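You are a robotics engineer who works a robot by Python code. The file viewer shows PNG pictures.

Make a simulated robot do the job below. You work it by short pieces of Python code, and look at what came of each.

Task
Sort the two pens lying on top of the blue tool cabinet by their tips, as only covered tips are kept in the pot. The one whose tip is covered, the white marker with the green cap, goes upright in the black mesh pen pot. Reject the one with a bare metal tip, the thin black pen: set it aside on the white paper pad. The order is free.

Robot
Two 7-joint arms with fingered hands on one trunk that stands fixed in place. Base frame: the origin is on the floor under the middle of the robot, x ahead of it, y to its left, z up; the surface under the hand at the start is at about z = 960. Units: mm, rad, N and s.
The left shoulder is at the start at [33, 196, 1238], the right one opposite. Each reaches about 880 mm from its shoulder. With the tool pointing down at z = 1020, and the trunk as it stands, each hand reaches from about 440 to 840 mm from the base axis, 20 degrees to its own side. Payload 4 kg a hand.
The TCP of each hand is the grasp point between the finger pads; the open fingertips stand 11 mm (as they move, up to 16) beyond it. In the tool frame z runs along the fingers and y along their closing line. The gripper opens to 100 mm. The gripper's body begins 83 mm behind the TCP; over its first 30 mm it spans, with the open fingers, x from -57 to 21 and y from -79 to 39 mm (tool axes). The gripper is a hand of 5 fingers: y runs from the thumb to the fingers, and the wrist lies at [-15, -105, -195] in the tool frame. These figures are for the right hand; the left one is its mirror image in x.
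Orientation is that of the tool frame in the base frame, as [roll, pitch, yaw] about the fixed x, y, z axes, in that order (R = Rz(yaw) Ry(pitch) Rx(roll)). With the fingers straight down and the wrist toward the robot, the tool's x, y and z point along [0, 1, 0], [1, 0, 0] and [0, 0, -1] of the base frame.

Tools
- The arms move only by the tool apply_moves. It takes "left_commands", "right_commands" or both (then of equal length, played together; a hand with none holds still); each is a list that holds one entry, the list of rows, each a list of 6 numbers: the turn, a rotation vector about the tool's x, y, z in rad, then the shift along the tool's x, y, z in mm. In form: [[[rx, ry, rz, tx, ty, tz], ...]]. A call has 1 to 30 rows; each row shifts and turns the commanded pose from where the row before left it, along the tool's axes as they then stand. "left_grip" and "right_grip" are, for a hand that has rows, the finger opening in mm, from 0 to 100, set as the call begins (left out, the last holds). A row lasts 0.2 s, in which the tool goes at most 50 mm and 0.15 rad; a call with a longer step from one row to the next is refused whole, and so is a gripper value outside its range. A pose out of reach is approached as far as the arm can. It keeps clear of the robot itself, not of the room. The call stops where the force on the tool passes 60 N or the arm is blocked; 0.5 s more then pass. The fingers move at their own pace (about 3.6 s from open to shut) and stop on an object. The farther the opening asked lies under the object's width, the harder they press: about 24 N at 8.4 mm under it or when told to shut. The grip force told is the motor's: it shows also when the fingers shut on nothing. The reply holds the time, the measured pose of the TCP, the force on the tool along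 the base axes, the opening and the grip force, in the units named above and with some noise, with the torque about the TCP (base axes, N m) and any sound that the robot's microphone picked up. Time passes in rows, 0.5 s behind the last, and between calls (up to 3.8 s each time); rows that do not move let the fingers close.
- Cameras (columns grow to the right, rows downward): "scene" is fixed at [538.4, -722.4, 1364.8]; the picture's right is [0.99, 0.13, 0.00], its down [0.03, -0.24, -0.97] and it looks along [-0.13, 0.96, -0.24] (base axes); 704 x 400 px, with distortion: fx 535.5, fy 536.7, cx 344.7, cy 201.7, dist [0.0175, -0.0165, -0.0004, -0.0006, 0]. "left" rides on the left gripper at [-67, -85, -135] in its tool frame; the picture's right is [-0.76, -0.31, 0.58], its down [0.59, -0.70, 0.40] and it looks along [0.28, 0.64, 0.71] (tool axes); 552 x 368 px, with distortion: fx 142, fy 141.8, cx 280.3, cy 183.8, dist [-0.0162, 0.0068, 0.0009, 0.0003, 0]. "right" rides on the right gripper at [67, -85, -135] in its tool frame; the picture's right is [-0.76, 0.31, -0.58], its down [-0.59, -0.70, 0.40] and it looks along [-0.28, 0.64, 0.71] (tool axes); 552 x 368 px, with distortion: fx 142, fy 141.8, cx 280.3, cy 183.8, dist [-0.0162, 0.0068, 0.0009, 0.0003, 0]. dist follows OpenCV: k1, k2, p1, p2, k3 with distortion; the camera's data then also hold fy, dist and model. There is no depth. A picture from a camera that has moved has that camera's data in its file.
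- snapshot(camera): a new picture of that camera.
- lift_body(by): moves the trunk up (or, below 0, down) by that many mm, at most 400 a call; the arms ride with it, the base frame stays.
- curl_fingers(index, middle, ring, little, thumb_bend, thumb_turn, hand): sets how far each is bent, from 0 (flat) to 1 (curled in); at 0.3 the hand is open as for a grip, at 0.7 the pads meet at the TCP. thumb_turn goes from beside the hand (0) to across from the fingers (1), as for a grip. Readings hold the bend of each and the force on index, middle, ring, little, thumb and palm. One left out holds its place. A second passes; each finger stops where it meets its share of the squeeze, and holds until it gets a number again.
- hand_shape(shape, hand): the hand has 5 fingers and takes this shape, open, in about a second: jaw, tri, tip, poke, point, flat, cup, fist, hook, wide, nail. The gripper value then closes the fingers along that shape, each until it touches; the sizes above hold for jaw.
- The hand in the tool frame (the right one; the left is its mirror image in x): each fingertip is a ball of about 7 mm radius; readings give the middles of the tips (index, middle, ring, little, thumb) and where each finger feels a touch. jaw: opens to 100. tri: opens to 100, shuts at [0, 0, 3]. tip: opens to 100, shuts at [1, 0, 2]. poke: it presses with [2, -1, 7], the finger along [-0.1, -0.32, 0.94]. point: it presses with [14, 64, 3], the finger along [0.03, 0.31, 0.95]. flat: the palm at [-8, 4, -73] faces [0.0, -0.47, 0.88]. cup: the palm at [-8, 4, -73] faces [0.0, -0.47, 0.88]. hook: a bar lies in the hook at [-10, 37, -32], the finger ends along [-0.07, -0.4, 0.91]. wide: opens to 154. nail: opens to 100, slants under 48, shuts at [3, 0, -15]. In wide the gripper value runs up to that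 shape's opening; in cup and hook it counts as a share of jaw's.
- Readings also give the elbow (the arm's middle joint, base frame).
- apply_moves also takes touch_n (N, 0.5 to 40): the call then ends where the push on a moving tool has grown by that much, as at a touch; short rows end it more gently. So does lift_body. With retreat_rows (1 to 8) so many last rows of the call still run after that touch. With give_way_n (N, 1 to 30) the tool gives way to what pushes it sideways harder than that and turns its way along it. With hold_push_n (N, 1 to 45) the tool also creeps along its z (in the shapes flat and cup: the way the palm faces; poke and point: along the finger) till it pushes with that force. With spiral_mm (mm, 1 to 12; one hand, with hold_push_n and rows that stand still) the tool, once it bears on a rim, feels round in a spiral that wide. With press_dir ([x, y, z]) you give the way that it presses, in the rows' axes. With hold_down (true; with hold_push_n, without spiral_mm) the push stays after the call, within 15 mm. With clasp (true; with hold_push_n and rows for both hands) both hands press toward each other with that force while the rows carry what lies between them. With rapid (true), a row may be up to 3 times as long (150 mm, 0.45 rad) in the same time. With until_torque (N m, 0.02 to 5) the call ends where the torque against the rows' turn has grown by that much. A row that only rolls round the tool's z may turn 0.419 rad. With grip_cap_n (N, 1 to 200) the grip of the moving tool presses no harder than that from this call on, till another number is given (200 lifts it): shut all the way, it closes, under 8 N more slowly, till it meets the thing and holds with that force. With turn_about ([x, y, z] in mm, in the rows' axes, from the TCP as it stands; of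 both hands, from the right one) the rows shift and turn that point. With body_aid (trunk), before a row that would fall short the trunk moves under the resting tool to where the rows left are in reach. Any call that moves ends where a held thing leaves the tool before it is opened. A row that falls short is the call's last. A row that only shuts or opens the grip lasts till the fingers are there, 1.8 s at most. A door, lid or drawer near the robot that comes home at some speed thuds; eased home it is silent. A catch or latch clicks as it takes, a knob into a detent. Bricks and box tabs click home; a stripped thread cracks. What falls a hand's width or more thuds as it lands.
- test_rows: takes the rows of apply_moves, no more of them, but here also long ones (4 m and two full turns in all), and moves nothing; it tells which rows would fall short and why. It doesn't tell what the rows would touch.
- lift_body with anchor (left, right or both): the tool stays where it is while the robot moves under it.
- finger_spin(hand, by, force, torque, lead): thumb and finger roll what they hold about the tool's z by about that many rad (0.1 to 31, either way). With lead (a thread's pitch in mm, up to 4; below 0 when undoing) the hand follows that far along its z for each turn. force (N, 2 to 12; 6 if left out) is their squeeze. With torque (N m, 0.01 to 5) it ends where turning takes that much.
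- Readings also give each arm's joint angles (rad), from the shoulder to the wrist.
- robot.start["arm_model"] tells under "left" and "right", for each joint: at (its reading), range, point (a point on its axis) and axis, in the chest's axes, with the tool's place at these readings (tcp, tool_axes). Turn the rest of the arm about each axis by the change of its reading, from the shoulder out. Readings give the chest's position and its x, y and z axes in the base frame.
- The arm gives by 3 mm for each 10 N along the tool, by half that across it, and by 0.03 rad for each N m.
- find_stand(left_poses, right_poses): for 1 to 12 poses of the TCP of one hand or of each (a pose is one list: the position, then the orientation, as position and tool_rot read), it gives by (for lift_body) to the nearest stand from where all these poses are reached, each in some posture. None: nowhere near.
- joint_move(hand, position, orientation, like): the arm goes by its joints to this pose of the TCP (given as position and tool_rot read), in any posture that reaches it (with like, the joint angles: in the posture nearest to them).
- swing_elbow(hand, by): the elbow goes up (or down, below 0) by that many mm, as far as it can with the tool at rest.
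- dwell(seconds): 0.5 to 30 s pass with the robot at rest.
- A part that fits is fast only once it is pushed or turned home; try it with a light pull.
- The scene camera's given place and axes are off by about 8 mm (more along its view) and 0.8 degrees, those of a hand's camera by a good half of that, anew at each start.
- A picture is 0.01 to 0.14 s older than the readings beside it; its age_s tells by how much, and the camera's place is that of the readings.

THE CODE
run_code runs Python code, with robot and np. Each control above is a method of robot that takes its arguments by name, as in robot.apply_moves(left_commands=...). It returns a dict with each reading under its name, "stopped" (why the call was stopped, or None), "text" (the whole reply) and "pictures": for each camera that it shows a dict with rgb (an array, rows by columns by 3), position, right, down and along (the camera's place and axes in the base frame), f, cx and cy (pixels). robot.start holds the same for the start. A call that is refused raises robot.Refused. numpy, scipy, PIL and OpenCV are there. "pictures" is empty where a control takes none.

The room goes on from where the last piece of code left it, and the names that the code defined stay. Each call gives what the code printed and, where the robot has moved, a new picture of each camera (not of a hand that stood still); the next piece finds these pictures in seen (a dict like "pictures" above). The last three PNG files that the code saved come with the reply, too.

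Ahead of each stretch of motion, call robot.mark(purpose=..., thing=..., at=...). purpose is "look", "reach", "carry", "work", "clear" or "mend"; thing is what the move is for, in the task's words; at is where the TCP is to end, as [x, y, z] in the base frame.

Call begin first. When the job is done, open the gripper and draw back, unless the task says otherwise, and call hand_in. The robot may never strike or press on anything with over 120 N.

Request:
begin()

```text
The code runs in /workdir/runs/start0.
t: 0.0
left_position: [461.9, 454.8, 1342.1]
left_tool_rot: [-3.141, 0.001, 1.572]
left_wrist_force: [-0.2, 0.6, 0.1]
left_wrist_torque: [0.0, 0.01, -0.02]
left_grip_width: 99.8
left_finger_force: 0.1
left_shape: jaw
left_bend: [0.3, 0.3, 0.3, 0.3, 0.3, 0.98]
left_finger forces: [0.1, 0.0, 0.0, 0.0, 0.0, 0.0]
left_fingertips: [[-5.8, 55.1, 0.8], [11.1, 57.3, 4.1], [27.7, 57.8, -0.1], [43.1, 52.9, -21.2], [0.0, -58.0, 2.5]]
left_joint angles: [1.597, 1.107, -0.49, 1.531, 1.241, -2.011, 0.194]
left_elbow: [199.5, 497.8, 1258.6]
right_position: [603.1, 10.5, 1328.7]
right_tool_rot: [-3.141, 0.0, 1.571]
right_wrist_force: [-0.1, 0.2, -0.2]
right_wrist_torque: [0.0, 0.01, -0.01]
right_grip_width: 99.9
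right_finger_force: 0.1
right_shape: jaw
right_bend: [0.3, 0.3, 0.3, 0.3, 0.3, 0.98]
right_finger forces: [0.0, 0.1, 0.0, 0.0, 0.0, 0.1]
right_fingertips: [[6.4, 55.1, 0.0], [-11.1, 57.7, 4.1], [-28.0, 56.8, -0.6], [-43.0, 52.8, -22.1], [0.9, -57.8, 3.4]]
right_joint angles: [2.009, 0.216, -1.299, 1.206, -1.878, 1.681, -2.203]
right_elbow: [342.9, -242.4, 1379.2]
trunk travel left (down, up): [-435.0, 311.0]
chest position: [12.4, 0.8, 1238.4]
chest axes: [[0.9991, 0.0, -0.0423], [0.0, 1.0, -0.0002], [0.0423, 0.0002, 0.9991]]
at 0 s; pictures: scene, right, left
```

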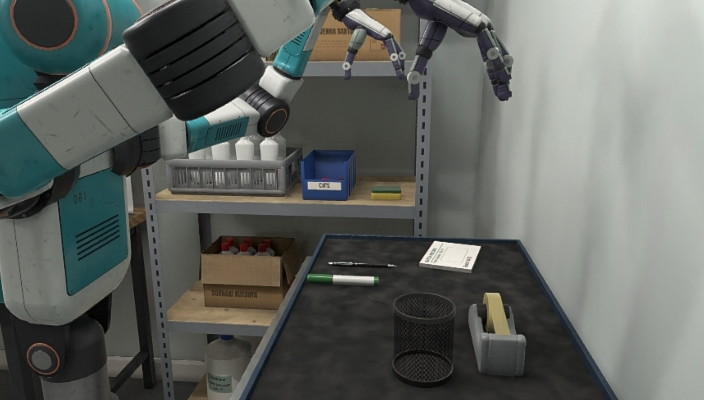

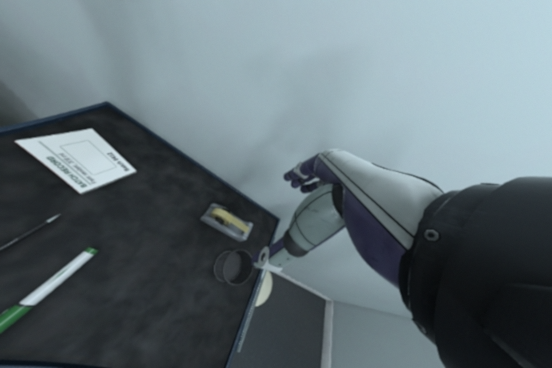

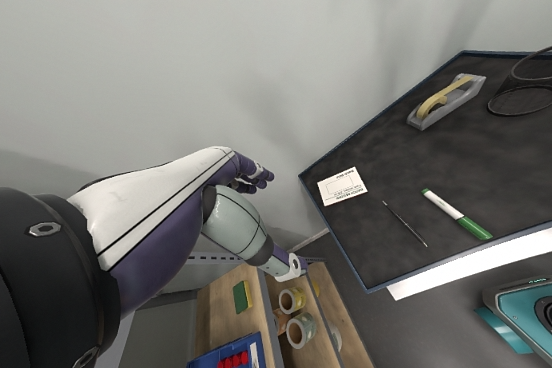

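```python
import cv2, json
from PIL import Image
print(robot.start.keys())
P=robot.start['pictures']
for k,v in P.items():
    print(k,{a:(b if a!='rgb' else b.shape) for a,b in v.items()})
print(robot.start['arm_model'])
def crop(p,box,s,name):
    im=Image.fromarray(p['rgb']).crop(box); im=im.resize((im.width*s,im.height*s),Image.BICUBIC); im.save(name)
crop(P['scene'],(290,220,550,400),5,'a.png')
crop(P['left'],(290,30,552,310),4,'b.png')
crop(P['right'],(0,90,300,368),4,'c.png')
```

```text
dict_keys(['stopped', 'text', 't', 'left_position', 'left_tool_rot', 'left_wrist_force', 'left_wrist_torque', 'left_grip_width', 'left_finger_force', 'left_shape', 'left_bend', 'left_finger forces', 'left_fingertips', 'left_joint angles', 'left_elbow', 'right_position', 'right_tool_rot', 'right_wrist_force', 'right_wrist_torque', 'right_grip_width', 'right_finger_force', 'right_shape', 'right_bend', 'right_finger forces', 'right_fingertips', 'right_joint angles', 'right_elbow', 'trunk travel left (down, up)', 'chest position', 'chest axes', 'pictures', 'arm_model'])
scene {'position': array([ 538.4, -722.4, 1364.8]), 'right': array([0.9912, 0.1327, 0.    ]), 'down': array([ 0.0317, -0.2367, -0.9711]), 'along': array([-0.1289,  0.9625, -0.2388]), 'f': 535.5, 'cx': 344.7, 'cy': 201.7, 'fy': 536.7, 'dist': array([ 0.0175, -0.0165, -0.0004, -0.0006,  0.    ]), 'model': 'radial', 'age_s': 0.031, 'rgb': (400, 704, 3)}
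right {'position': array([ 517.1,   78. , 1462.8]), 'right': array([ 0.3069, -0.7579,  0.5757]), 'down': array([-0.7036, -0.588 , -0.399 ]), 'along': array([ 0.6409, -0.2826, -0.7137]), 'f': 142.0, 'cx': 280.3, 'cy': 183.8, 'fy': 141.8, 'dist': array([-0.0162,  0.0068,  0.0009,  0.0003,  0.    ]), 'model': 'radial', 'age_s': 0.029, 'rgb': (368, 552, 3)}
left {'position': array([ 376.4,  388. , 1476.1]), 'right': array([-0.3065, -0.7568, -0.5774]), 'down': array([-0.7029,  0.589 , -0.3988]), 'along': array([ 0.6419,  0.2836, -0.7124]), 'f': 142.0, 'cx': 280.3, 'cy': 183.8, 'fy': 141.8, 'dist': array([-0.0162,  0.0068,  0.0009,  0.0003,  0.    ]), 'model': 'radial', 'age_s': 0.05, 'rgb': (368, 552, 3)}
{'left': {'at': [1.59663, 1.10671, -0.49079, 1.53013, 1.24163, -2.0101, 0.19426], 'range': [[-1.15192, 2.96706], [-0.40143, 2.56563], [-2.56563, 2.56563], [0.03491, 2.51327], [-2.86234, 2.86234], [-2.00713, 2.00713], [-3.00197, 3.00197]], 'point': [[19.5, 125.0, 0.3], [19.5, 196.0, 0.3], [65.5, 288.1, 1.5], [185.1, 496.5, 31.6], [240.4, 506.2, 121.3], [330.0, 468.6, 313.5], [365.0, 468.6, 271.0]], 'axis': [[0.0, -1.0, -0.0002], [-0.0263, -0.0002, 0.9997], [-0.4474, -0.8942, -0.0119], [0.8008, -0.3947, -0.4506], [-0.4161, 0.1746, -0.8924], [-0.1489, -0.9812, -0.1226], [-0.635, -0.0002, 0.7725]], 'slides': [False, False, False, False, False, False, False], 'tcp': [443.4, 453.6, 123.2], 'tool_axes': [[-0.0002, 1.0, 0.0], [0.9991, 0.0002, 0.0422], [0.0422, 0.0, -0.9991]]}, 'right': {'at': [2.00852, 0.2166, -1.29835, 1.20515, -1.8778, 1.6804, -2.20348], 'range': [[-1.15192, 2.96706], [-0.40143, 2.56563], [-2.56563, 2.56563], [0.03491, 2.51327], [-2.86234, 2.86234], [-2.00713, 2.00713], [-3.00197, 3.00197]], 'point': [[19.5, -125.4, 0.3], [19.5, -196.4, 0.3], [110.5, -218.5, 42.9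], [325.2, -241.6, 152.6], [388.5, -176.6, 207.1], [471.4, -4.0, 305.8], [506.3, -4.0, 263.3]], 'axis': [[0.0, -1.0, -0.0002], [0.4243, 0.0001, -0.9055], [0.8843, -0.215, 0.4144], [-0.461, -0.263, 0.8475], [0.3846, 0.8015, 0.4579], [-0.6229, 0.5914, -0.512], [0.6351, 0.0002, -0.7725]], 'slides': [False, False, False, False, False, False, False], 'tcp': [584.7, 11.1, 115.5], 'tool_axes': [[0.0, 1.0, 0.0002], [0.9991, 0.0, 0.0423], [0.0423, 0.0002, -0.9991]]}}
at 0 s; pictures: a.png, b.png, c.png
```

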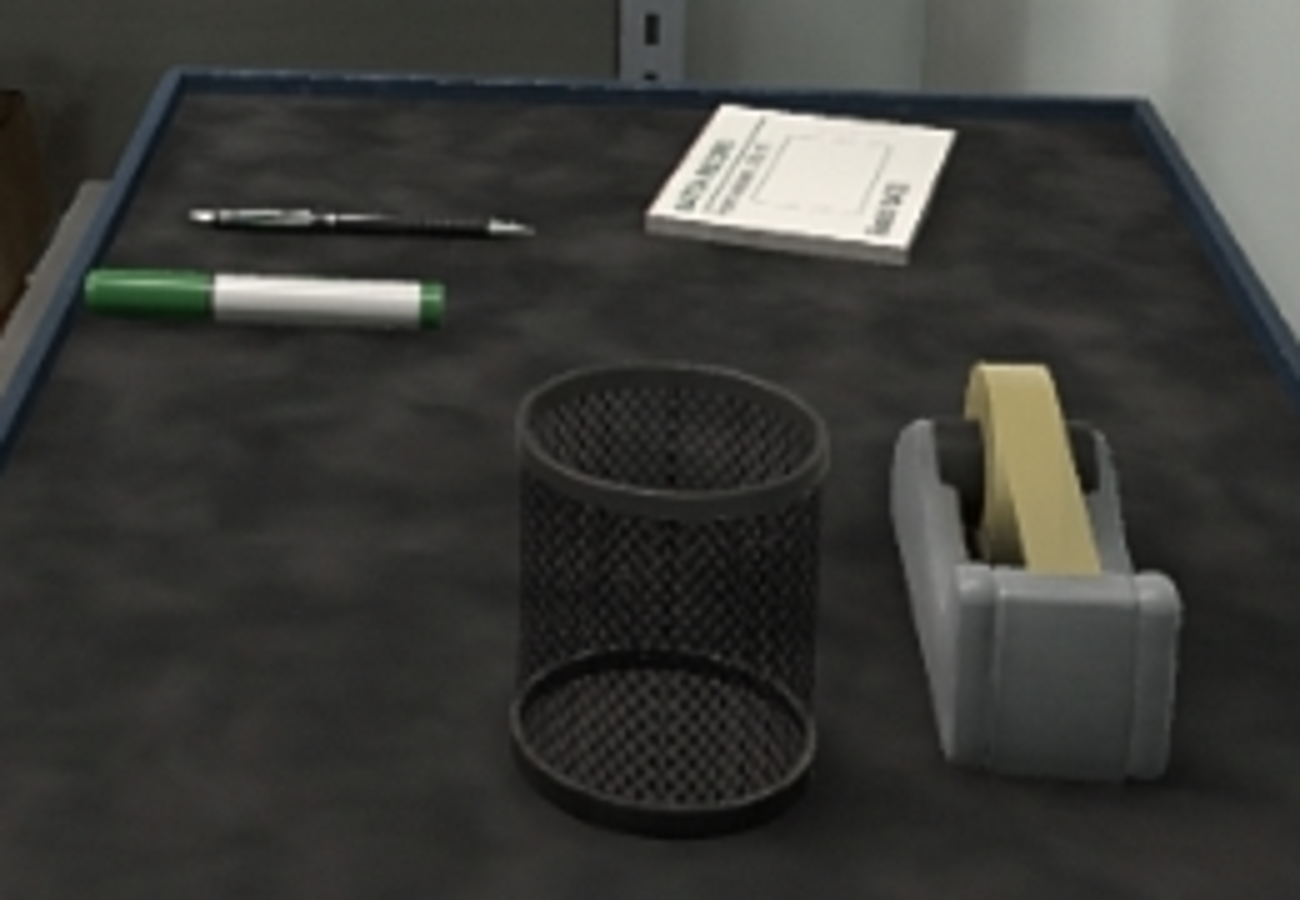

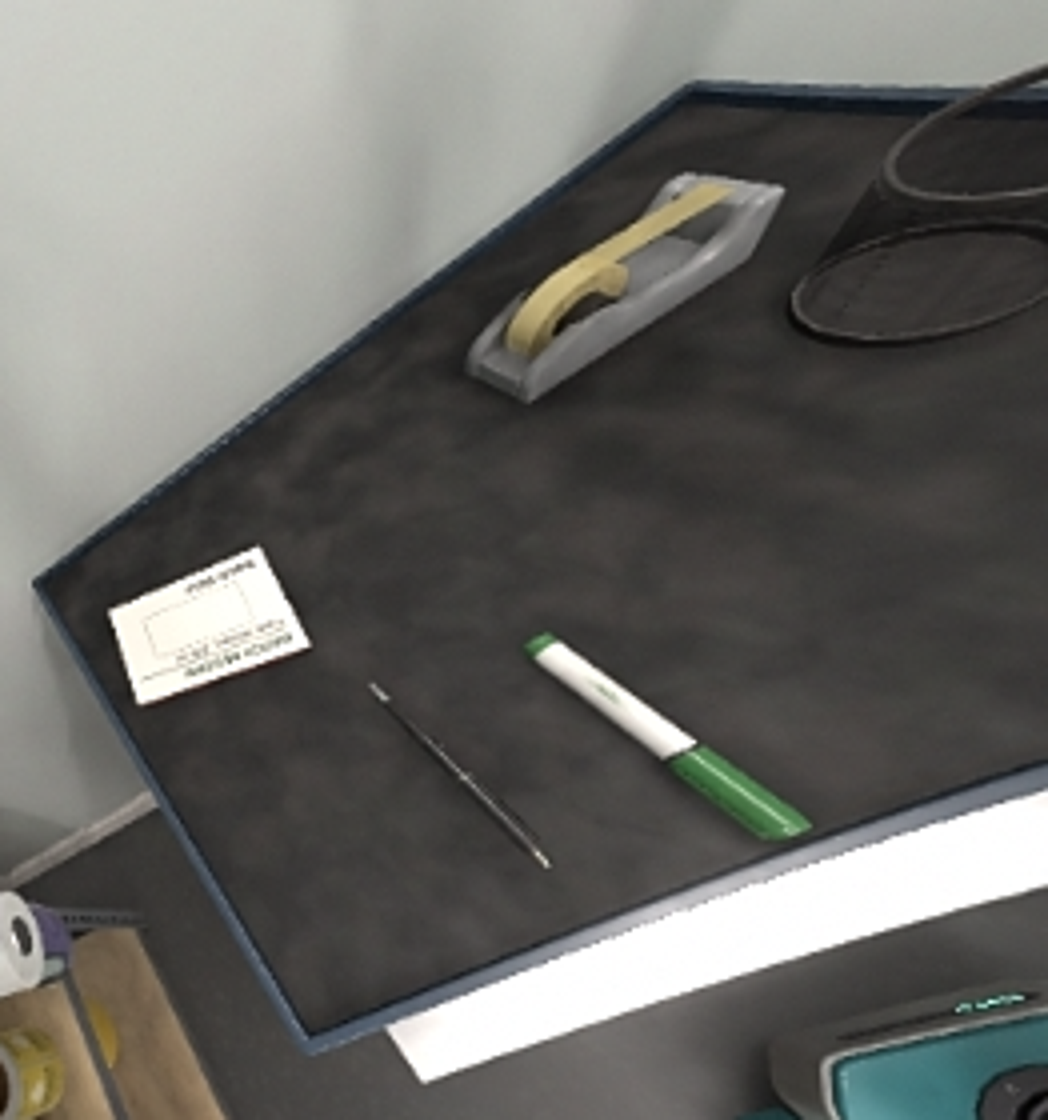

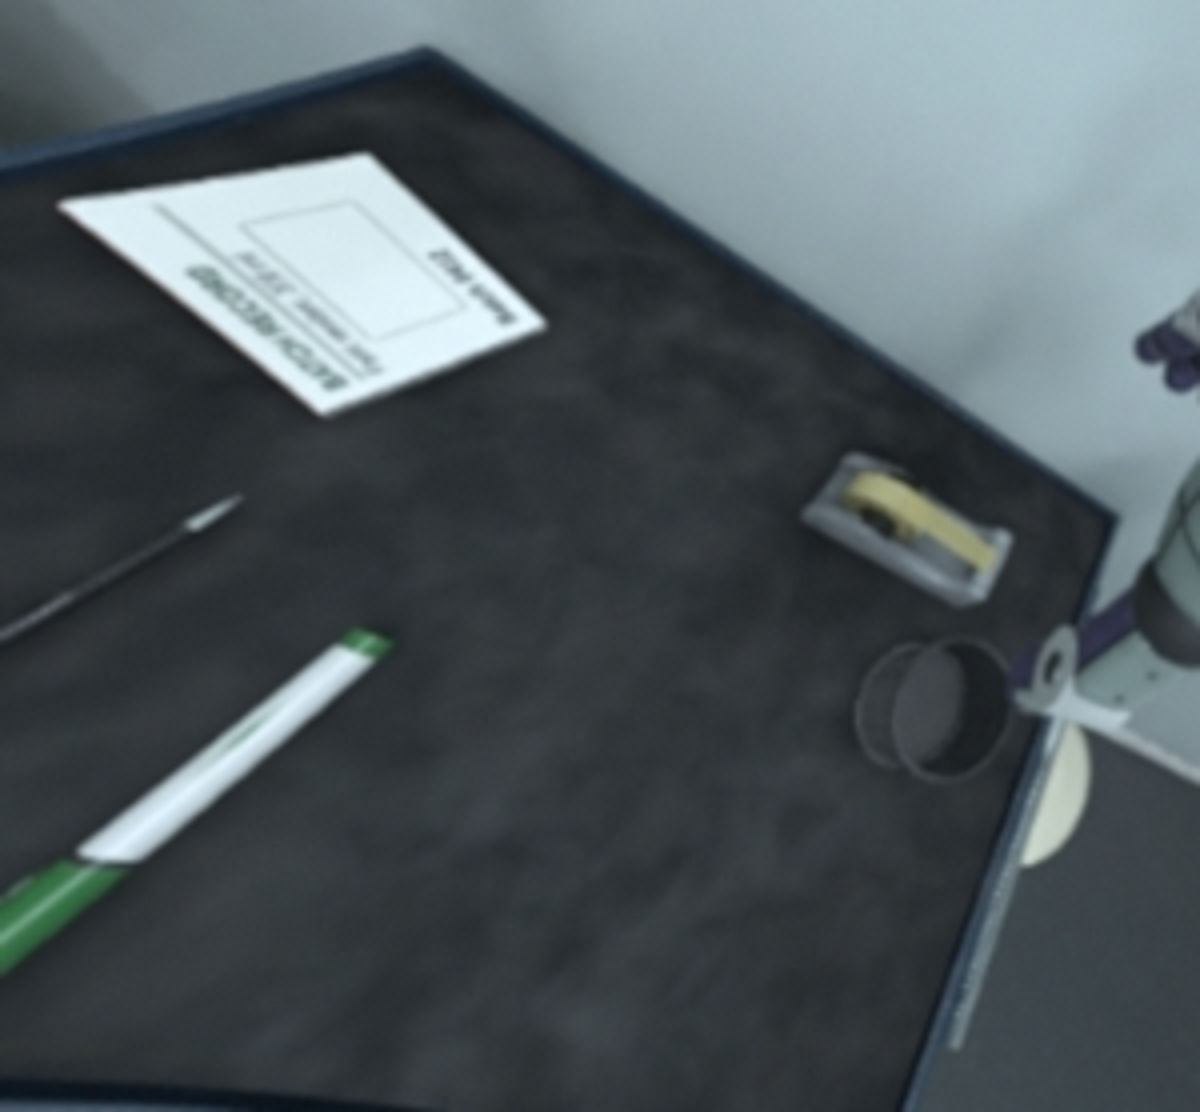

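```python
from scipy.spatial.transform import Rotation as Ro
from scipy.optimize import least_squares
np.set_printoptions(precision=2,suppress=True,linewidth=160)
def K(p): return np.array([[p['f'],0,p['cx']],[0,p['fy'],p['cy']],[0,0,1.]])
def Rc(p): return np.array([p['right'],p['down'],p['along']]).T
def ray(p,uv):
    n=cv2.undistortPoints(np.array([[uv]],float),K(p),np.array(p['dist']))[0,0]
    d=Rc(p)@np.array([n[0],n[1],1]); return np.array(p['position']),d/np.linalg.norm(d)
def proj(p,X):
    Xc=(np.atleast_2d(X)-p['position'])@Rc(p)
    return cv2.projectPoints(Xc.astype(float),np.zeros(3),np.zeros(3),K(p),np.array(p['dist']))[0][:,0]
def onz(p,uv,z):
    o,d=ray(p,uv); return o+d*(z-o[2])/d[2]
def tri(obs):
    A=np.zeros((3,3));b=np.zeros(3)
    for p,uv in obs:
        o,d=ray(p,uv);M=np.eye(3)-np.outer(d,d);A+=M;b+=M@o
    X=np.linalg.solve(A,b); return X,[proj(p,X)[0]-uv for p,uv in obs]
def un(xy,o,s): return np.array([o[0]+(xy[0]+.5)/s-.5,o[1]+(xy[1]+.5)/s-.5])
S=lambda *xy:('scene',un(xy,(290,220),5)); L=lambda *xy:('left',un(xy,(290,30),4)); Rr=lambda *xy:('right',un(xy,(0,90),4))
F={'padA':[S(646,213),L(312,646),Rr(324,416)],'padB':[S(722,104),L(139,704),Rr(57,205)],'padC':[S(957,130),L(108,610),Rr(369,153)],'padD':[S(907,249),L(260,547),Rr(548,325)],
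'pentip':[S(537,232),L(371,683),Rr(243,496)],'penend':[S(190,215),L(549,866)],
'mback':[S(444,305),L(533,641),Rr(376,635)],'mjun':[S(213,295),L(682,754),Rr(105,862)],'mcap':[S(86,292),L(790,832)],
'cFL':[S(175,68),L(310,1052)],'cFR':[S(1146,98),L(35,583),Rr(428,47)],'cNR':[L(694,82),Rr(1117,515)]}
for k,v in F.items():
    X,r=tri([(P[c],uv) for c,uv in v]); print(k,X,np.array(r).ravel(),[onz(P[c],uv,965)[:2] for c,uv in v])
```

```text
padA [560.37 314.35 985.01] [ 4.51  0.86  2.11  0.04 -6.7   0.37] [array([551.96, 373.03]), array([571.67, 315.97]), array([567.94, 318.01])]
padB [595.06 454.12 988.7 ] [  4.29   0.42   1.96   0.46 -10.6   -1.62] [array([588.43, 530.23]), array([611.44, 462.59]), array([604.04, 465.04])]
padC [695.61 430.03 989.91] [ 4.09 -0.04  1.73  0.24 -5.41 -1.36] [array([696.49, 505.03]), array([718.  , 437.49]), array([709.28, 440.94])]
padD [660.53 289.32 985.87] [ 4.17  0.1   1.68 -0.01 -3.64 -0.07] [array([658.75, 344.47]), array([676.64, 289.17]), array([671.53, 293.27])]
pentip [516.49 302.53 979.07] [ 4.3   0.87  1.74  0.08 -7.17  1.55] [array([506.54, 343.84]), array([523.2 , 303.45]), array([522.76, 304.71])]
penend [372.95 305.67 979.93] [3.7  0.02 3.78 2.97] [array([358.6 , 344.66]), array([380.64, 304.47])]
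mback [486.2  212.53 982.25] [ 5.11  1.    2.65  0.25 -5.67  2.22] [array([473.58, 258.47]), array([493.79, 209.91]), array([491.27, 213.65])]
mjun [399.04 211.36 980.24] [  4.94   1.88   3.72   0.4  -11.45   5.38] [array([382.38, 256.7 ]), array([403.2 , 209.91]), array([402.04, 211.47])]
mcap [348.41 213.27 981.12] [4.09 0.32 6.17 3.37] [array([332.03, 253.17]), array([355.44, 209.2 ])]
cFL [336.59 483.65 986.89] [3.33 0.07 2.69 3.62] [array([316.41, 553.03]), array([343.05, 489.22])]
cFR [781.81 480.03 992.05] [ 2.76  0.11  1.17 -0.04 -4.   -1.62] [array([792.96, 567.29]), array([808.68, 490.07]), array([799.93, 495.75])]
cNR [ 777.82 -157.69 1003.29] [-0.64 -0.04 -0.06  0.38] [array([ 808.51, -201.92]), array([ 801.23, -176.99])]
at 0 s; pictures: none, as the robot has not moved
```

```python
def snap(c,n=4):
    ps=[robot.snapshot(camera=c) for i in range(n)]
    p=dict(ps[-1]['pictures'][c]); p['rgb']=np.mean([q['pictures'][c]['rgb'].astype(float) for q in ps],0).round().astype(np.uint8)
    for k in ['position','right','down','along']: p[k]=np.mean([q['pictures'][c][k] for q in ps],0)
    return p
r=robot.snapshot(camera='scene'); print(r['text'])
P0={c:snap(c) for c in P}
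def pose(r,h): return np.array(r[h+'_position'],float),Ro.from_euler('xyz',r[h+'_tool_rot']).as_matrix()
def view(p,box,s,name,pts=None,gam=1.0):
    a=(255*(p['rgb']/255.)**gam).astype(np.uint8)
    im=Image.fromarray(a).crop(box); im=np.array(im.resize((im.width*s,im.height*s),Image.BICUBIC))
    if pts is not None:
        for uv in proj(p,np.array(pts)):
            q=((uv-np.array(box[:2])+.5)*s-.5).round().astype(int); cv2.circle(im,(int(q[0]),int(q[1])),3,(255,0,0),-1)
    Image.fromarray(im).save(name)
tips=[]
for h in ['left','right']:
    p,R=pose(robot.start,h); tips+=list(p+np.array(robot.start[h+'_fingertips'])@R.T)
print(np.array(tips))
view(P0['scene'],(320,0,530,120),6,'a.png',tips,0.7)
view(P0['left'],(190,130,330,300),6,'b.png',tips[:5],0.7)
view(P0['right'],(220,130,360,300),6,'c.png',tips[5:],0.7)
```

```text
taken
[[ 517.01  449.07 1341.27]
 [ 519.18  465.96 1337.95]
 [ 519.67  482.57 1342.14]
 [ 514.76  497.98 1363.23]
 [ 403.9   454.73 1339.63]
 [ 658.2    16.91 1328.67]
 [ 660.8    -0.59 1324.57]
 [ 659.91  -17.49 1329.27]
 [ 655.92  -32.49 1350.77]
 [ 545.3    11.39 1325.33]]
at 0 s; pictures: a.png, b.png, c.png
```

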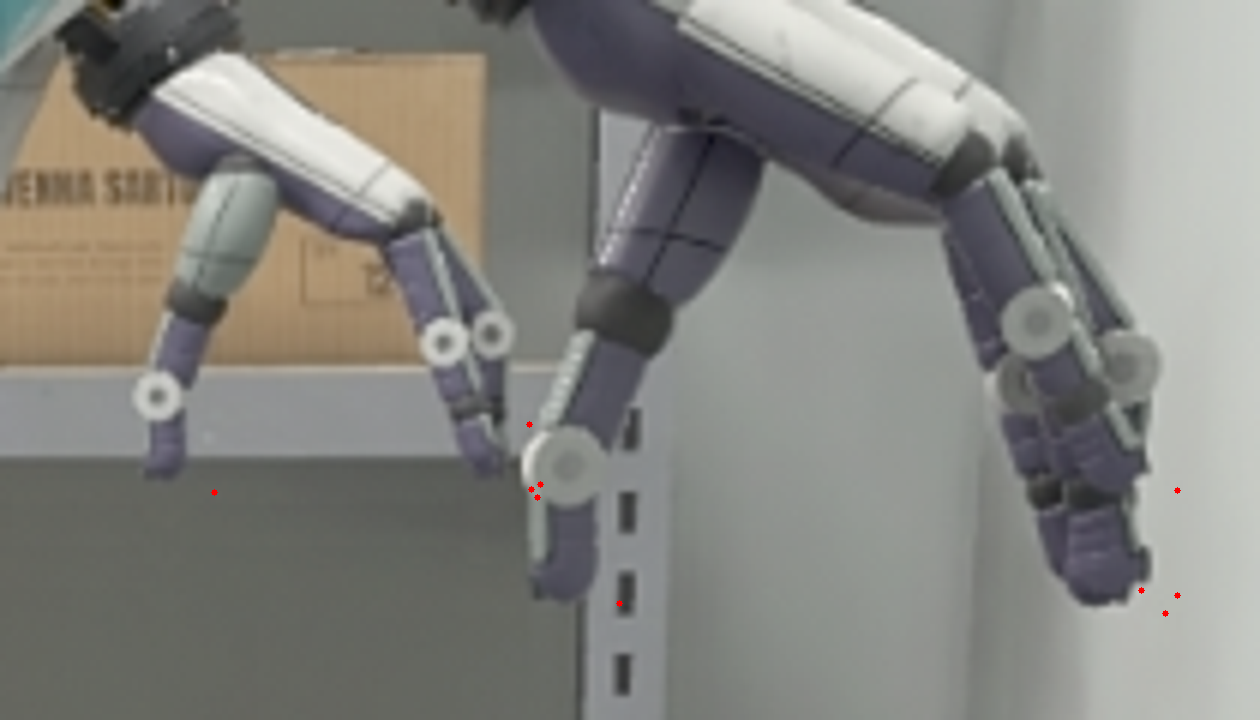

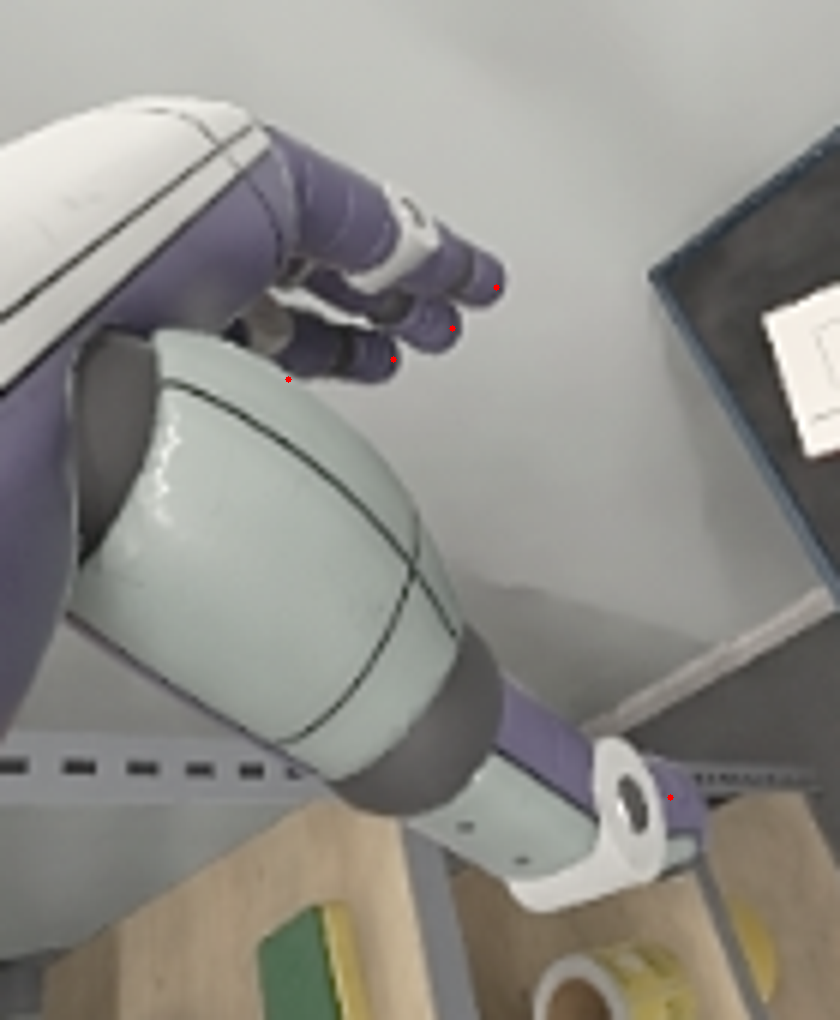

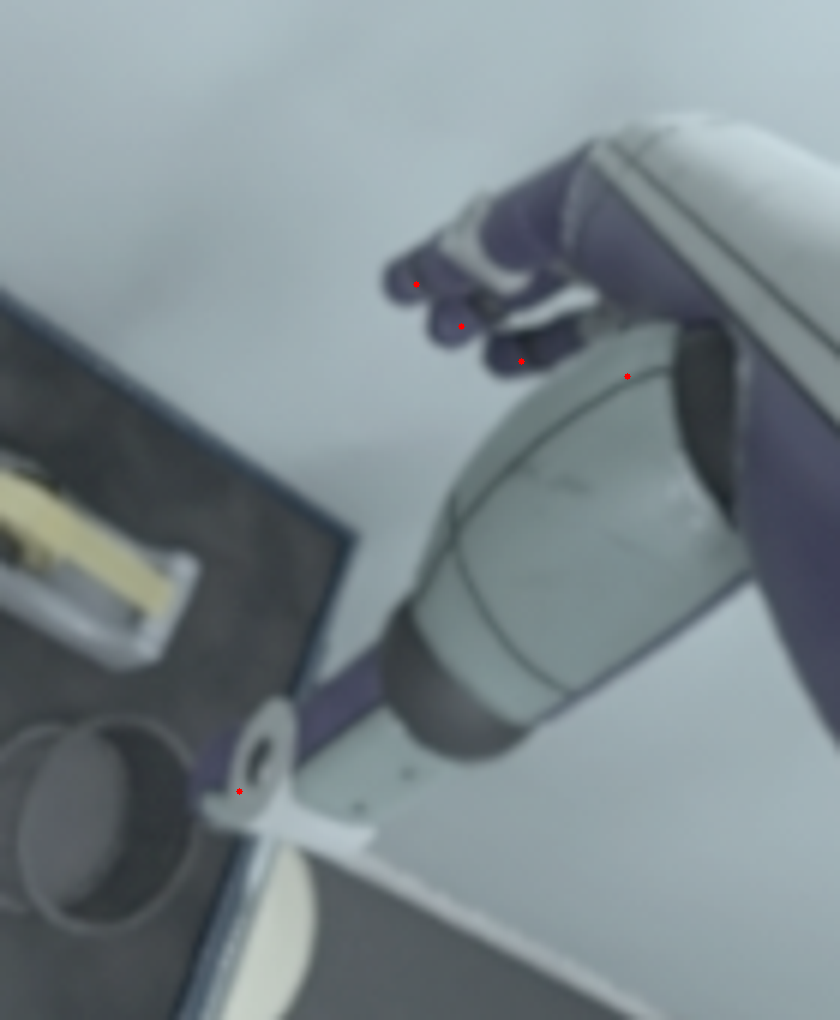

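```python
def corr(p,x):
    q=dict(p); R=Rc(p); R2=R@Ro.from_rotvec(x[:3]).as_matrix()
    q['position']=np.array(p['position'])+R@x[3:]; q['right'],q['down'],q['along']=R2.T; return q
cams=['scene','left','right']
KN=[('scene',P0['scene'],tips[4],un((165,460),(320,0),6),0.8),('scene',P0['scene'],tips[0],un((481,456),(320,0),6),1),('scene',P0['scene'],tips[9],un((563,571),(320,0),6),0.8),
('scene',P0['scene'],tips[7],un((1115,562),(320,0),6),1),('scene',P0['scene'],tips[8],un((1114,458),(320,0),6),1),
('left',P0['left'],tips[0],un((480,280),(190,130),6),.8),('left',P0['left'],tips[1],un((435,326),(190,130),6),.8),('left',P0['left'],tips[2],un((373,357),(190,130),6),.8),
('right',P0['right'],tips[5],un((408,279),(220,130),6),.8),('right',P0['right'],tips[6],un((453,322),(220,130),6),.8),('right',P0['right'],tips[7],un((510,354),(220,130),6),.8)]
OBS={k:[(c,P0[c],uv) for c,uv in v] for k,v in F.items()}
SIG={'mback':1.2,'mjun':1.5,'mcap':2.5}
def BA(extra=None,verbose=True):
    names=list(OBS)
    X0=np.array([tri([(p,uv) for c,p,uv in OBS[k]])[0] for k in names])
    def res(x):
        C={c:x[6*i:6*i+6] for i,c in enumerate(cams)}; X=dict(zip(names,x[18:].reshape(-1,3))); r=[]
        for c in cams:
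            s=1 if c=='scene' else .6
            r+=list(C[c][:3]/(0.011*s))+list(C[c][3:]/(np.array([6,6,10])*s))
        for c,p,Xk,uv,s in KN: r+=list((proj(corr(p,C[c]),Xk)[0]-uv)/s)
        for k in names:
            for c,p,uv in OBS[k]: r+=list((proj(corr(p,C[c]),X[k])[0]-uv)/SIG.get(k,0.6))
        for k in 'BCD': r.append((X['pad'+k][2]-X['padA'][2])/0.5)
        for k in ['cFR','cNR']: r.append((X[k][2]-X['cFL'][2])/1.0)
        r.append((X['pentip'][2]-X['penend'][2])/1.0); r.append((X['mback'][2]-X['mcap'][2])/2.0)
        if extra: r+=extra(X)
        return np.array(r)
    s=least_squares(res,np.r_[np.zeros(18),X0.ravel()],x_scale=np.r_[[.01]*3+[5]*3,[.01]*3+[5]*3,[.01]*3+[5]*3,np.ones(X0.size)*5],loss='soft_l1')
    C={c:s.x[6*i:6*i+6] for i,c in enumerate(cams)}; X=dict(zip(names,s.x[18:].reshape(-1,3)))
    sd=np.sqrt(np.diag(np.linalg.inv(s.jac.T@s.jac)))[18:].reshape(-1,3)
    if verbose:
        print('cost',s.cost)
        for c in cams: print(c,np.degrees(C[c][:3]),C[c][3:])
        for i,k in enumerate(names): print(k,X[k],sd[i],np.array([proj(corr(p,C[c]),X[k])[0]-uv for c,p,uv in OBS[k]]).ravel())
        print(np.array([proj(corr(p,C[c]),Xk)[0]-uv for c,p,Xk,uv,s in KN]).ravel())
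    return C,X
C,X=BA()
view(P0['scene'],(375,280,475,400),9,'a.png',None,0.6)
view(P0['scene'],(295,245,415,300),11,'b.png',None,0.7)
view(P0['left'],(370,175,510,260),9,'c.png',None,0.7)
```

```text
cost 7.942694717233949
scene [-0.57  0.63  0.33] [ 3.07  0.24 -4.63]
left [-0.32 -0.06  0.06] [ 3.96 -0.28  4.43]
right [-0.19  0.21  0.29] [ 0.84  0.44 -4.52]
padA [567.09 316.7  972.34] [1.79 2.05 2.57] [-0.    0.16  0.29 -0.39 -0.19 -0.27]
padB [603.68 461.64 972.41] [2.03 2.65 2.61] [ 0.07  0.13  0.02  0.37  0.04 -0.02]
padC [707.18 436.78 972.41] [2.4  2.63 2.61] [ 0.46  0.13  0.15  0.21 -0.21  0.19]
padD [669.3  291.1  972.23] [1.98 2.06 2.59] [ 0.06 -0.26  0.2  -0.36 -0.15 -0.01]
pentip [521.94 305.24 967.29] [1.82 2.09 2.61] [-0.53 -0.21 -0.35 -0.23  0.12  0.04]
penend [380.23 305.79 967.51] [2.02 2.36 2.61] [0.26 0.17 0.07 0.23]
mback [490.51 214.07 971.17] [2.02 2.46 3.17] [ 0.01  0.12  0.37  0.16 -0.08 -0.45]
mjun [402.23 213.26 971.32] [2.19 2.72 3.73] [-0.27  0.15  0.72  0.1  -0.25 -1.12]
mcap [355.5  213.28 971.07] [3.72 4.85 3.49] [ 0.92 -0.21  0.37  0.43]
cFL [344.02 485.98 973.59] [2.34 2.81 2.97] [-0.35 -0.22 -0.08 -0.25]
cFR [797.34 489.47 973.62] [2.94 3.36 2.98] [-0.12  0.03 -0.44 -0.09  0.06  0.13]
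cNR [ 794.44 -179.72  973.77] [4.16 4.92 3.15] [-0.1   0.3   0.64  0.37]
[ 0.13  0.1   0.02  0.01  0.13  0.06 -0.14 -0.1   0.02 -0.07 -0.13  0.49 -0.05 -0.25  0.25 -0.16  0.05  0.19 -0.13 -0.12  0.24  0.13]
at 0 s; pictures: a.png, b.png, c.png
```

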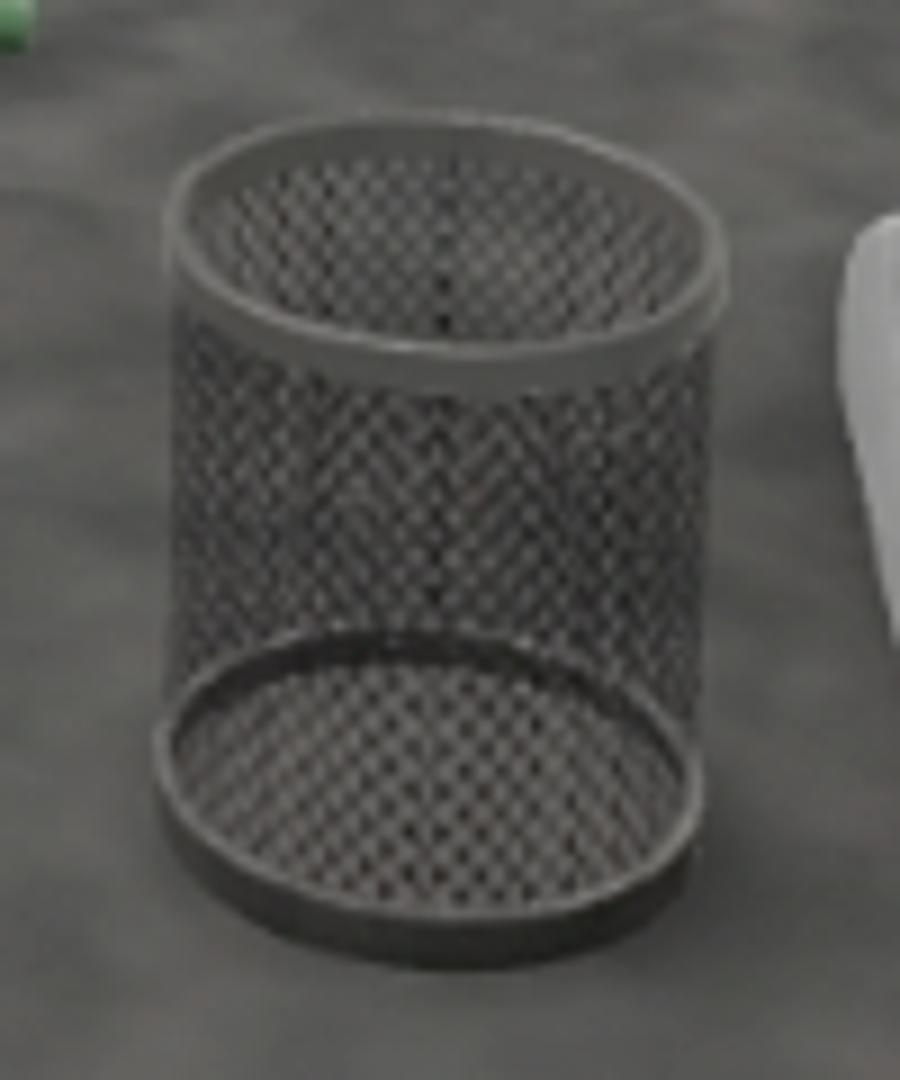

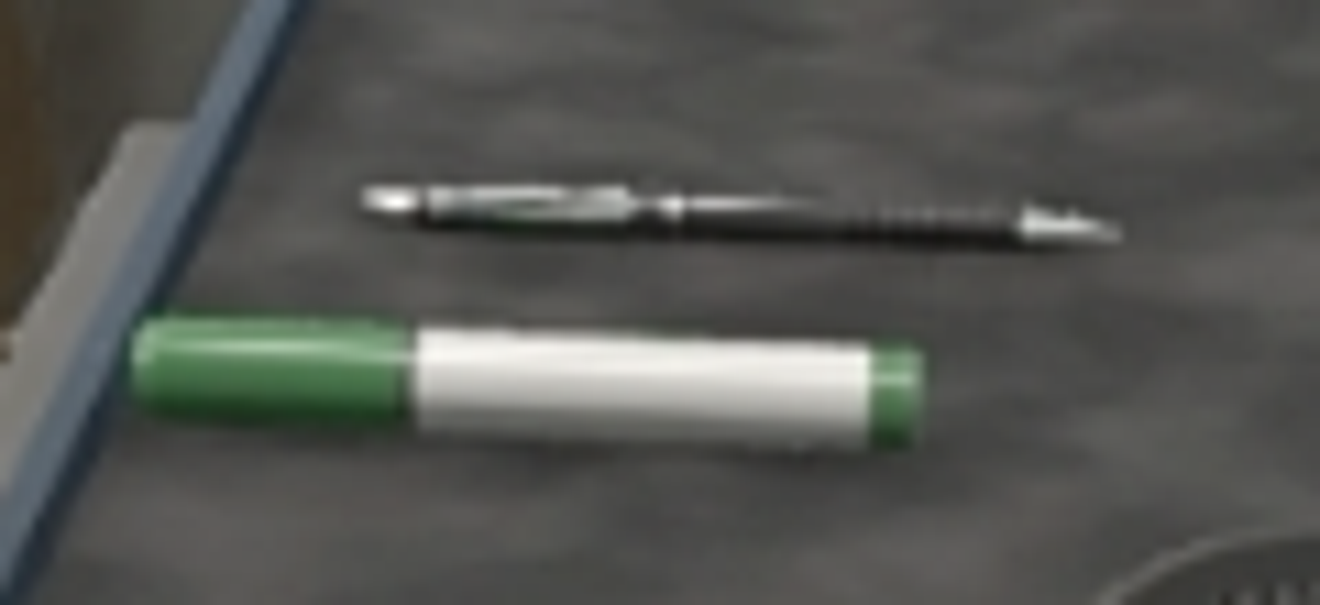

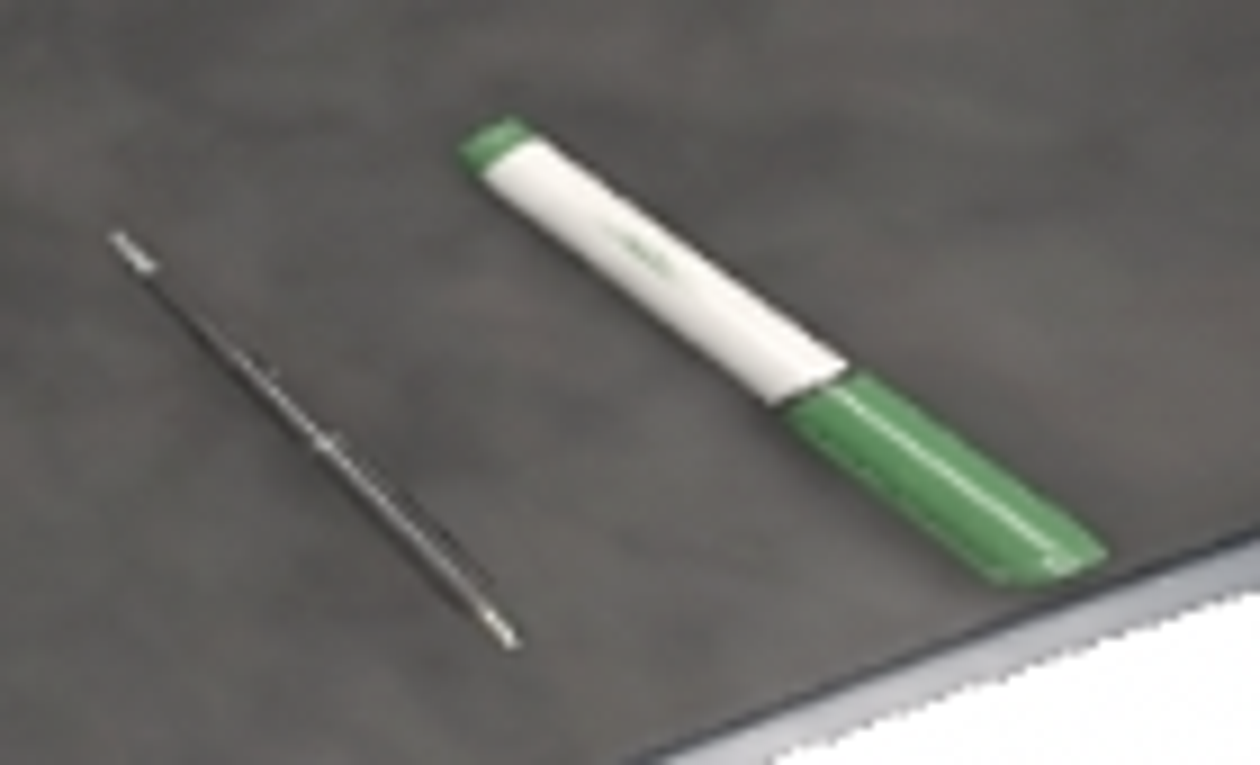

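```python
Q={c:corr(P0[c],C[c]) for c in cams}
top_s=[un(q,(375,280),9) for q in [(172,225),(230,152),(320,120),(420,113),(540,126),(640,167),(718,255),(670,315),(570,345),(460,351),(330,334),(230,293)]]
bot_s=[un(q,(375,280),9) for q in [(163,755),(230,668),(400,626),(560,655),(660,718),(697,795),(640,875),(460,920),(300,893),(200,830)]]
top_r=[un(q,(0,90),4) for q in [(893,715),(910,660),(958,636),(1000,660),(1003,738),(945,780),(905,760)]]
bot_l=[un(q,(290,30),4) for q in [(793,303),(830,262),(900,234),(980,224),(860,340),(950,333),(1030,303)]]
top_l=[un(q,(290,30),4) for q in [(887,170),(915,130),(990,88),(930,196),(1000,193)]]
def res(x):
    r=[]
    for c,pts,z in [('scene',top_s,x[3]),('scene',bot_s,x[4]),('right',top_r,x[3]),('left',bot_l,x[4]),('left',top_l,x[3])]:
        t=np.linspace(0,2*np.pi,3000); U=proj(Q[c],np.c_[x[0]+x[2]*np.cos(t),x[1]+x[2]*np.sin(t),z+0*t])
        r+=[np.linalg.norm(U-u,axis=1).min() for u in pts]
    return r
s=least_squares(res,[580,-80,38,1055,968],diff_step=1e-4); print(s.x,np.array(s.fun))
AM=robot.start['arm_model']; CH=np.array(robot.start['chest position']); CA=np.array(robot.start['chest axes']).T
def fk(h,q,ch=CH,ca=CA,full=False):
    m=AM[h]; R=np.eye(3); t=np.zeros(3); pts=[]; axs=[]
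    for i in range(7):
        a=np.array(m['axis'][i]); a=a/np.linalg.norm(a); p=np.array(m['point'][i]); pts.append(ch+ca@(R@p+t)); axs.append(ca@R@a)
        Ri=Ro.from_rotvec(a*(q[i]-m['at'][i])).as_matrix(); t=R@(p-Ri@p)+t; R=R@Ri
    Pp=ch+ca@(R@np.array(m['tcp'])+t); RR=ca@R@np.array(m['tool_axes']).T
    return (Pp,RR,np.array(pts),np.array(axs)) if full else (Pp,RR)
for h in ['left','right']: print(fk(h,robot.start[h+'_joint angles'],full=True))
```

```text
[ 566.24  -68.16   39.78 1058.62  970.33] [0.05 0.48 0.09 0.14 0.21 0.58 0.25 0.09 0.01 0.01 0.15 0.01 0.39 0.44 0.51 0.61 0.39 0.48 0.03 0.17 0.21 0.3  0.13 0.75 0.03 0.65 0.27 0.63 0.3  0.54 0.16
 0.3  0.37 0.62 0.78 0.02 0.6  0.43 0.32 0.37 0.85]
(array([ 460.23,  454.58, 1342.98]), array([[-0.,  1.,  0.],
       [ 1.,  0.,  0.],
       [ 0.,  0., -1.]]), array([[  31.9 ,  125.8 , 1237.85],
       [  31.9 ,  196.8 , 1237.84],
       [  77.88,  288.91, 1237.09],
       [ 198.56,  497.36, 1262.12],
       [ 257.48,  507.05, 1349.48],
       [ 354.85,  469.41, 1537.85],
       [ 388.05,  469.45, 1493.93]]), array([[-0.  , -1.  ,  0.  ],
       [ 0.02, -0.  ,  1.  ],
       [-0.45, -0.89,  0.01],
       [ 0.78, -0.39, -0.48],
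       [-0.45,  0.17, -0.87],
       [-0.15, -0.98, -0.12],
       [-0.6 , -0.  ,  0.8 ]]))
(array([ 601.16,   12.23, 1329.03]), array([[-0.,  1.,  0.],
       [ 1.,  0., -0.],
       [-0.,  0., -1.]]), array([[  31.9 , -124.6 , 1237.9 ],
       [  31.9 , -195.6 , 1237.91],
       [ 124.61, -217.63, 1276.68],
       [ 343.73, -240.56, 1377.3 ],
       [ 409.18, -175.42, 1429.02],
       [ 495.95,   -2.6 , 1523.93],
       [ 529.03,   -2.66, 1480.01]]), array([[-0.  , -1.  ,  0.  ],
       [ 0.39, -0.  , -0.92],
       [ 0.9 , -0.21,  0.38],
       [-0.42, -0.26,  0.87],
       [ 0.4 ,  0.8 ,  0.44],
       [-0.64,  0.59, -0.49],
       [ 0.6 , -0.  , -0.8 ]]))
at 0 s; pictures: none, as the robot has not moved
```

```python
from scipy.spatial.transform import Slerp
from scipy.interpolate import PchipInterpolator
def Rz(a): return Ro.from_euler('z',a,degrees=True).as_matrix()
def Ry(a): return Ro.from_euler('y',a,degrees=True).as_matrix()
def Rx(a): return Ro.from_euler('x',a,degrees=True).as_matrix()
def rows_of(poses):
    out=[]
    for (p,R),(p2,R2) in zip(poses[:-1],poses[1:]):
        out.append([float(v) for v in np.r_[Ro.from_matrix(R.T@R2).as_rotvec(),R.T@(p2-p)]])
    return out
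def bez(pts,s):
    pts=[np.array(p,float) for p in pts]
    while len(pts)>1: pts=[a*(1-s)+b*s for a,b in zip(pts[:-1],pts[1:])]
    return pts[0]
def ease(n):
    v=np.minimum(1,np.minimum(np.arange(n)+.7,np.arange(n)[::-1]+.6)/2.6); return np.r_[0,np.cumsum(v)]/v.sum()
def path(pts,R0,R1,vmax=42,wmax=0.135,r0=0,r1=1,nmin=2):
    sl=Slerp([0,1],Ro.from_matrix([R0,R1]))
    for n in range(nmin,61):
        ps=[(bez(pts,s),sl(np.clip((s-r0)/(r1-r0),0,1)).as_matrix()) for s in ease(n)]
        rw=np.array(rows_of(ps))
        if np.linalg.norm(rw[:,:3],axis=1).max()<=wmax and np.linalg.norm(rw[:,3:],axis=1).max()<=vmax: return ps
def ik(h,p,R,q0):
    rg=np.array(AM[h]['range'])
    def f(q):
        a,b=fk(h,q); return np.r_[(a-p),300*Ro.from_matrix(b.T@R).as_rotvec(),1.0*(q-q0)]
    s=least_squares(f,np.clip(q0,rg[:,0]+1e-3,rg[:,1]-1e-3),bounds=(rg[:,0],rg[:,1])); return s.x,np.linalg.norm(s.fun[:6])
pR,RR=pose(robot.start,'right'); pL,RL=pose(robot.start,'left')
A=20
Rg=Ry(-A)@np.array([[-1,0,0],[0,1,0],[0,0,-1.]]); print(Rg)
G=np.array([383,213.4,975.]); POT=np.array([566.2,-68.2])
for yaw in [-90,-70,-50]:
    Rp=Rz(yaw)@Ry(90)@Rg
    way=[(pR,RR),(G+[0,0,55],Rg),(G,Rg),(G+[0,0,90],Rg),(np.r_[POT,1195],Rp),(np.r_[POT,1072],Rp)]
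    print(yaw,Rp[:,2],robot.test_rows(right_commands=[rows_of(way)])['text'])
    q=np.array(robot.start['right_joint angles'])
    for a,b in zip(way[:-1],way[1:]):
        for p,R in path([a[0],b[0]],a[1],b[1])[1::2]+[b]: q,e=ik('right',p,R,q)
        f=fk('right',q,full=True); print(q,round(e,1),f[2][3],f[2][5])
Rl=np.diag([1.,-1,-1]); PADC=np.mean([X['pad'+k] for k in 'ABCD'],0); print(PADC)
way=[(pL,RL),(np.array([451,305.5,1020]),Rl),(np.array([451,305.5,955]),Rl),(np.array([451,305.5,1020]),Rl),(PADC+[0,0,45],Rz(48)@Rl),(PADC+[0,0,-8],Rz(48)@Rl)]
print(robot.test_rows(left_commands=[rows_of(way)])['text'])
```

```text
[[-0.94  0.    0.34]
 [ 0.    1.    0.  ]
 [-0.34  0.   -0.94]]
-90 [-0.    0.94 -0.34] every row is in reach
right fingertips at the last pose, as now bent (base frame): [[620.0, -65.0, 1078.0], [622.0, -67.0, 1061.0], [622.0, -77.0, 1046.0], [618.0, -102.0, 1039.0], [507.0, -65.0, 1071.0]]
[ 1.57  0.12 -1.59  1.93 -2.12  1.02 -2.88] 0.0 [ 375.84 -206.76 1221.38] [ 330.51  108.25 1218.33]
[ 1.47  0.12 -1.66  1.91 -2.25  0.97 -2.86] 0.0 [ 372.39 -206.4  1186.49] [ 330.5   108.25 1163.33]
[ 1.62  0.12 -1.53  1.93 -2.04  1.06 -2.9 ] 0.0 [ 376.22 -206.5  1241.45] [ 330.51  108.25 1253.33]
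[ 1.22  0.98 -1.04  1.9  -1.62  0.54 -1.88] 0.0 [ 234.22 -466.38 1171.32] [ 461.05 -256.52 1247.52]
[ 1.    0.96 -1.11  1.84 -1.6   0.33 -2.11] 0.0 [ 218.13 -462.16 1124.07] [ 461.05 -256.52 1124.52]
-70 [-0.32  0.88 -0.34] every row is in reach
right fingertips at the last pose, as now bent (base frame): [[616.0, -47.0, 1078.0], [619.0, -48.0, 1060.0], [622.0, -57.0, 1046.0], [627.0, -82.0, 1039.0], [510.0, -85.0, 1071.0]]
[ 1.57  0.12 -1.59  1.93 -2.12  1.02 -2.88] 0.0 [ 375.84 -206.76 1221.38] [ 330.51  108.25 1218.33]
[ 1.47  0.12 -1.66  1.91 -2.25  0.97 -2.86] 0.0 [ 372.39 -206.4  1186.49] [ 330.5   108.25 1163.33]
[ 1.62  0.12 -1.53  1.93 -2.04  1.06 -2.9 ] 0.0 [ 376.22 -206.5  1241.45] [ 330.51  108.25 1253.33]
[ 1.23  0.85 -0.98  1.58 -0.97  0.84 -2.63] 0.0 [ 266.97 -435.99 1162.78] [ 531.8  -281.13 1247.5 ]
[ 1.    0.81 -0.96  1.52 -0.94  0.77 -2.9 ] 0.0 [ 249.6  -426.95 1104.59] [ 531.8  -281.13 1124.49]
-50 [-0.6   0.72 -0.34] right hand would fall short: row 4, 5 (row 4: joint 7 at its end (1 is at the shoulder); short by 269.0 mm and 1.309 rad; another posture of the arm reaches the last pose; with body_aid the robot looks for a place from which the rows are in reach)
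right fingertips at the last pose, as now bent (base frame): [[606.0, -31.0, 1078.0], [609.0, -31.0, 1060.0], [615.0, -38.0, 1046.0], [628.0, -60.0, 1039.0], [519.0, -103.0, 1071.0]]
[ 1.57  0.12 -1.59  1.93 -2.12  1.02 -2.88] 0.0 [ 375.84 -206.76 1221.38] [ 330.51  108.25 1218.33]
[ 1.47  0.12 -1.66  1.91 -2.25  0.97 -2.86] 0.0 [ 372.39 -206.4  1186.49] [ 330.5   108.25 1163.33]
[ 1.62  0.12 -1.53  1.93 -2.04  1.06 -2.9 ] 0.0 [ 376.22 -206.5  1241.45] [ 330.51  108.25 1253.33]
[ 1.11  0.42 -0.41  1.19 -1.25  1.55 -2.79] 0.0 [ 324.1  -323.48 1107.69] [ 606.71 -280.06 1247.5 ]
[ 0.88  0.24 -0.12  1.12 -1.55  1.69 -3.  ] 0.3 [ 300.61 -273.6  1036.9 ] [ 606.49 -280.02 1124.63]
[636.81 376.56 972.35]
every row is in reach
left fingertips at the last pose, as now bent (base frame): [[673.0, 334.0, 965.0], [686.0, 346.0, 961.0], [698.0, 358.0, 965.0], [704.0, 372.0, 986.0], [593.0, 415.0, 962.0]]
at 0 s; pictures: scene
```

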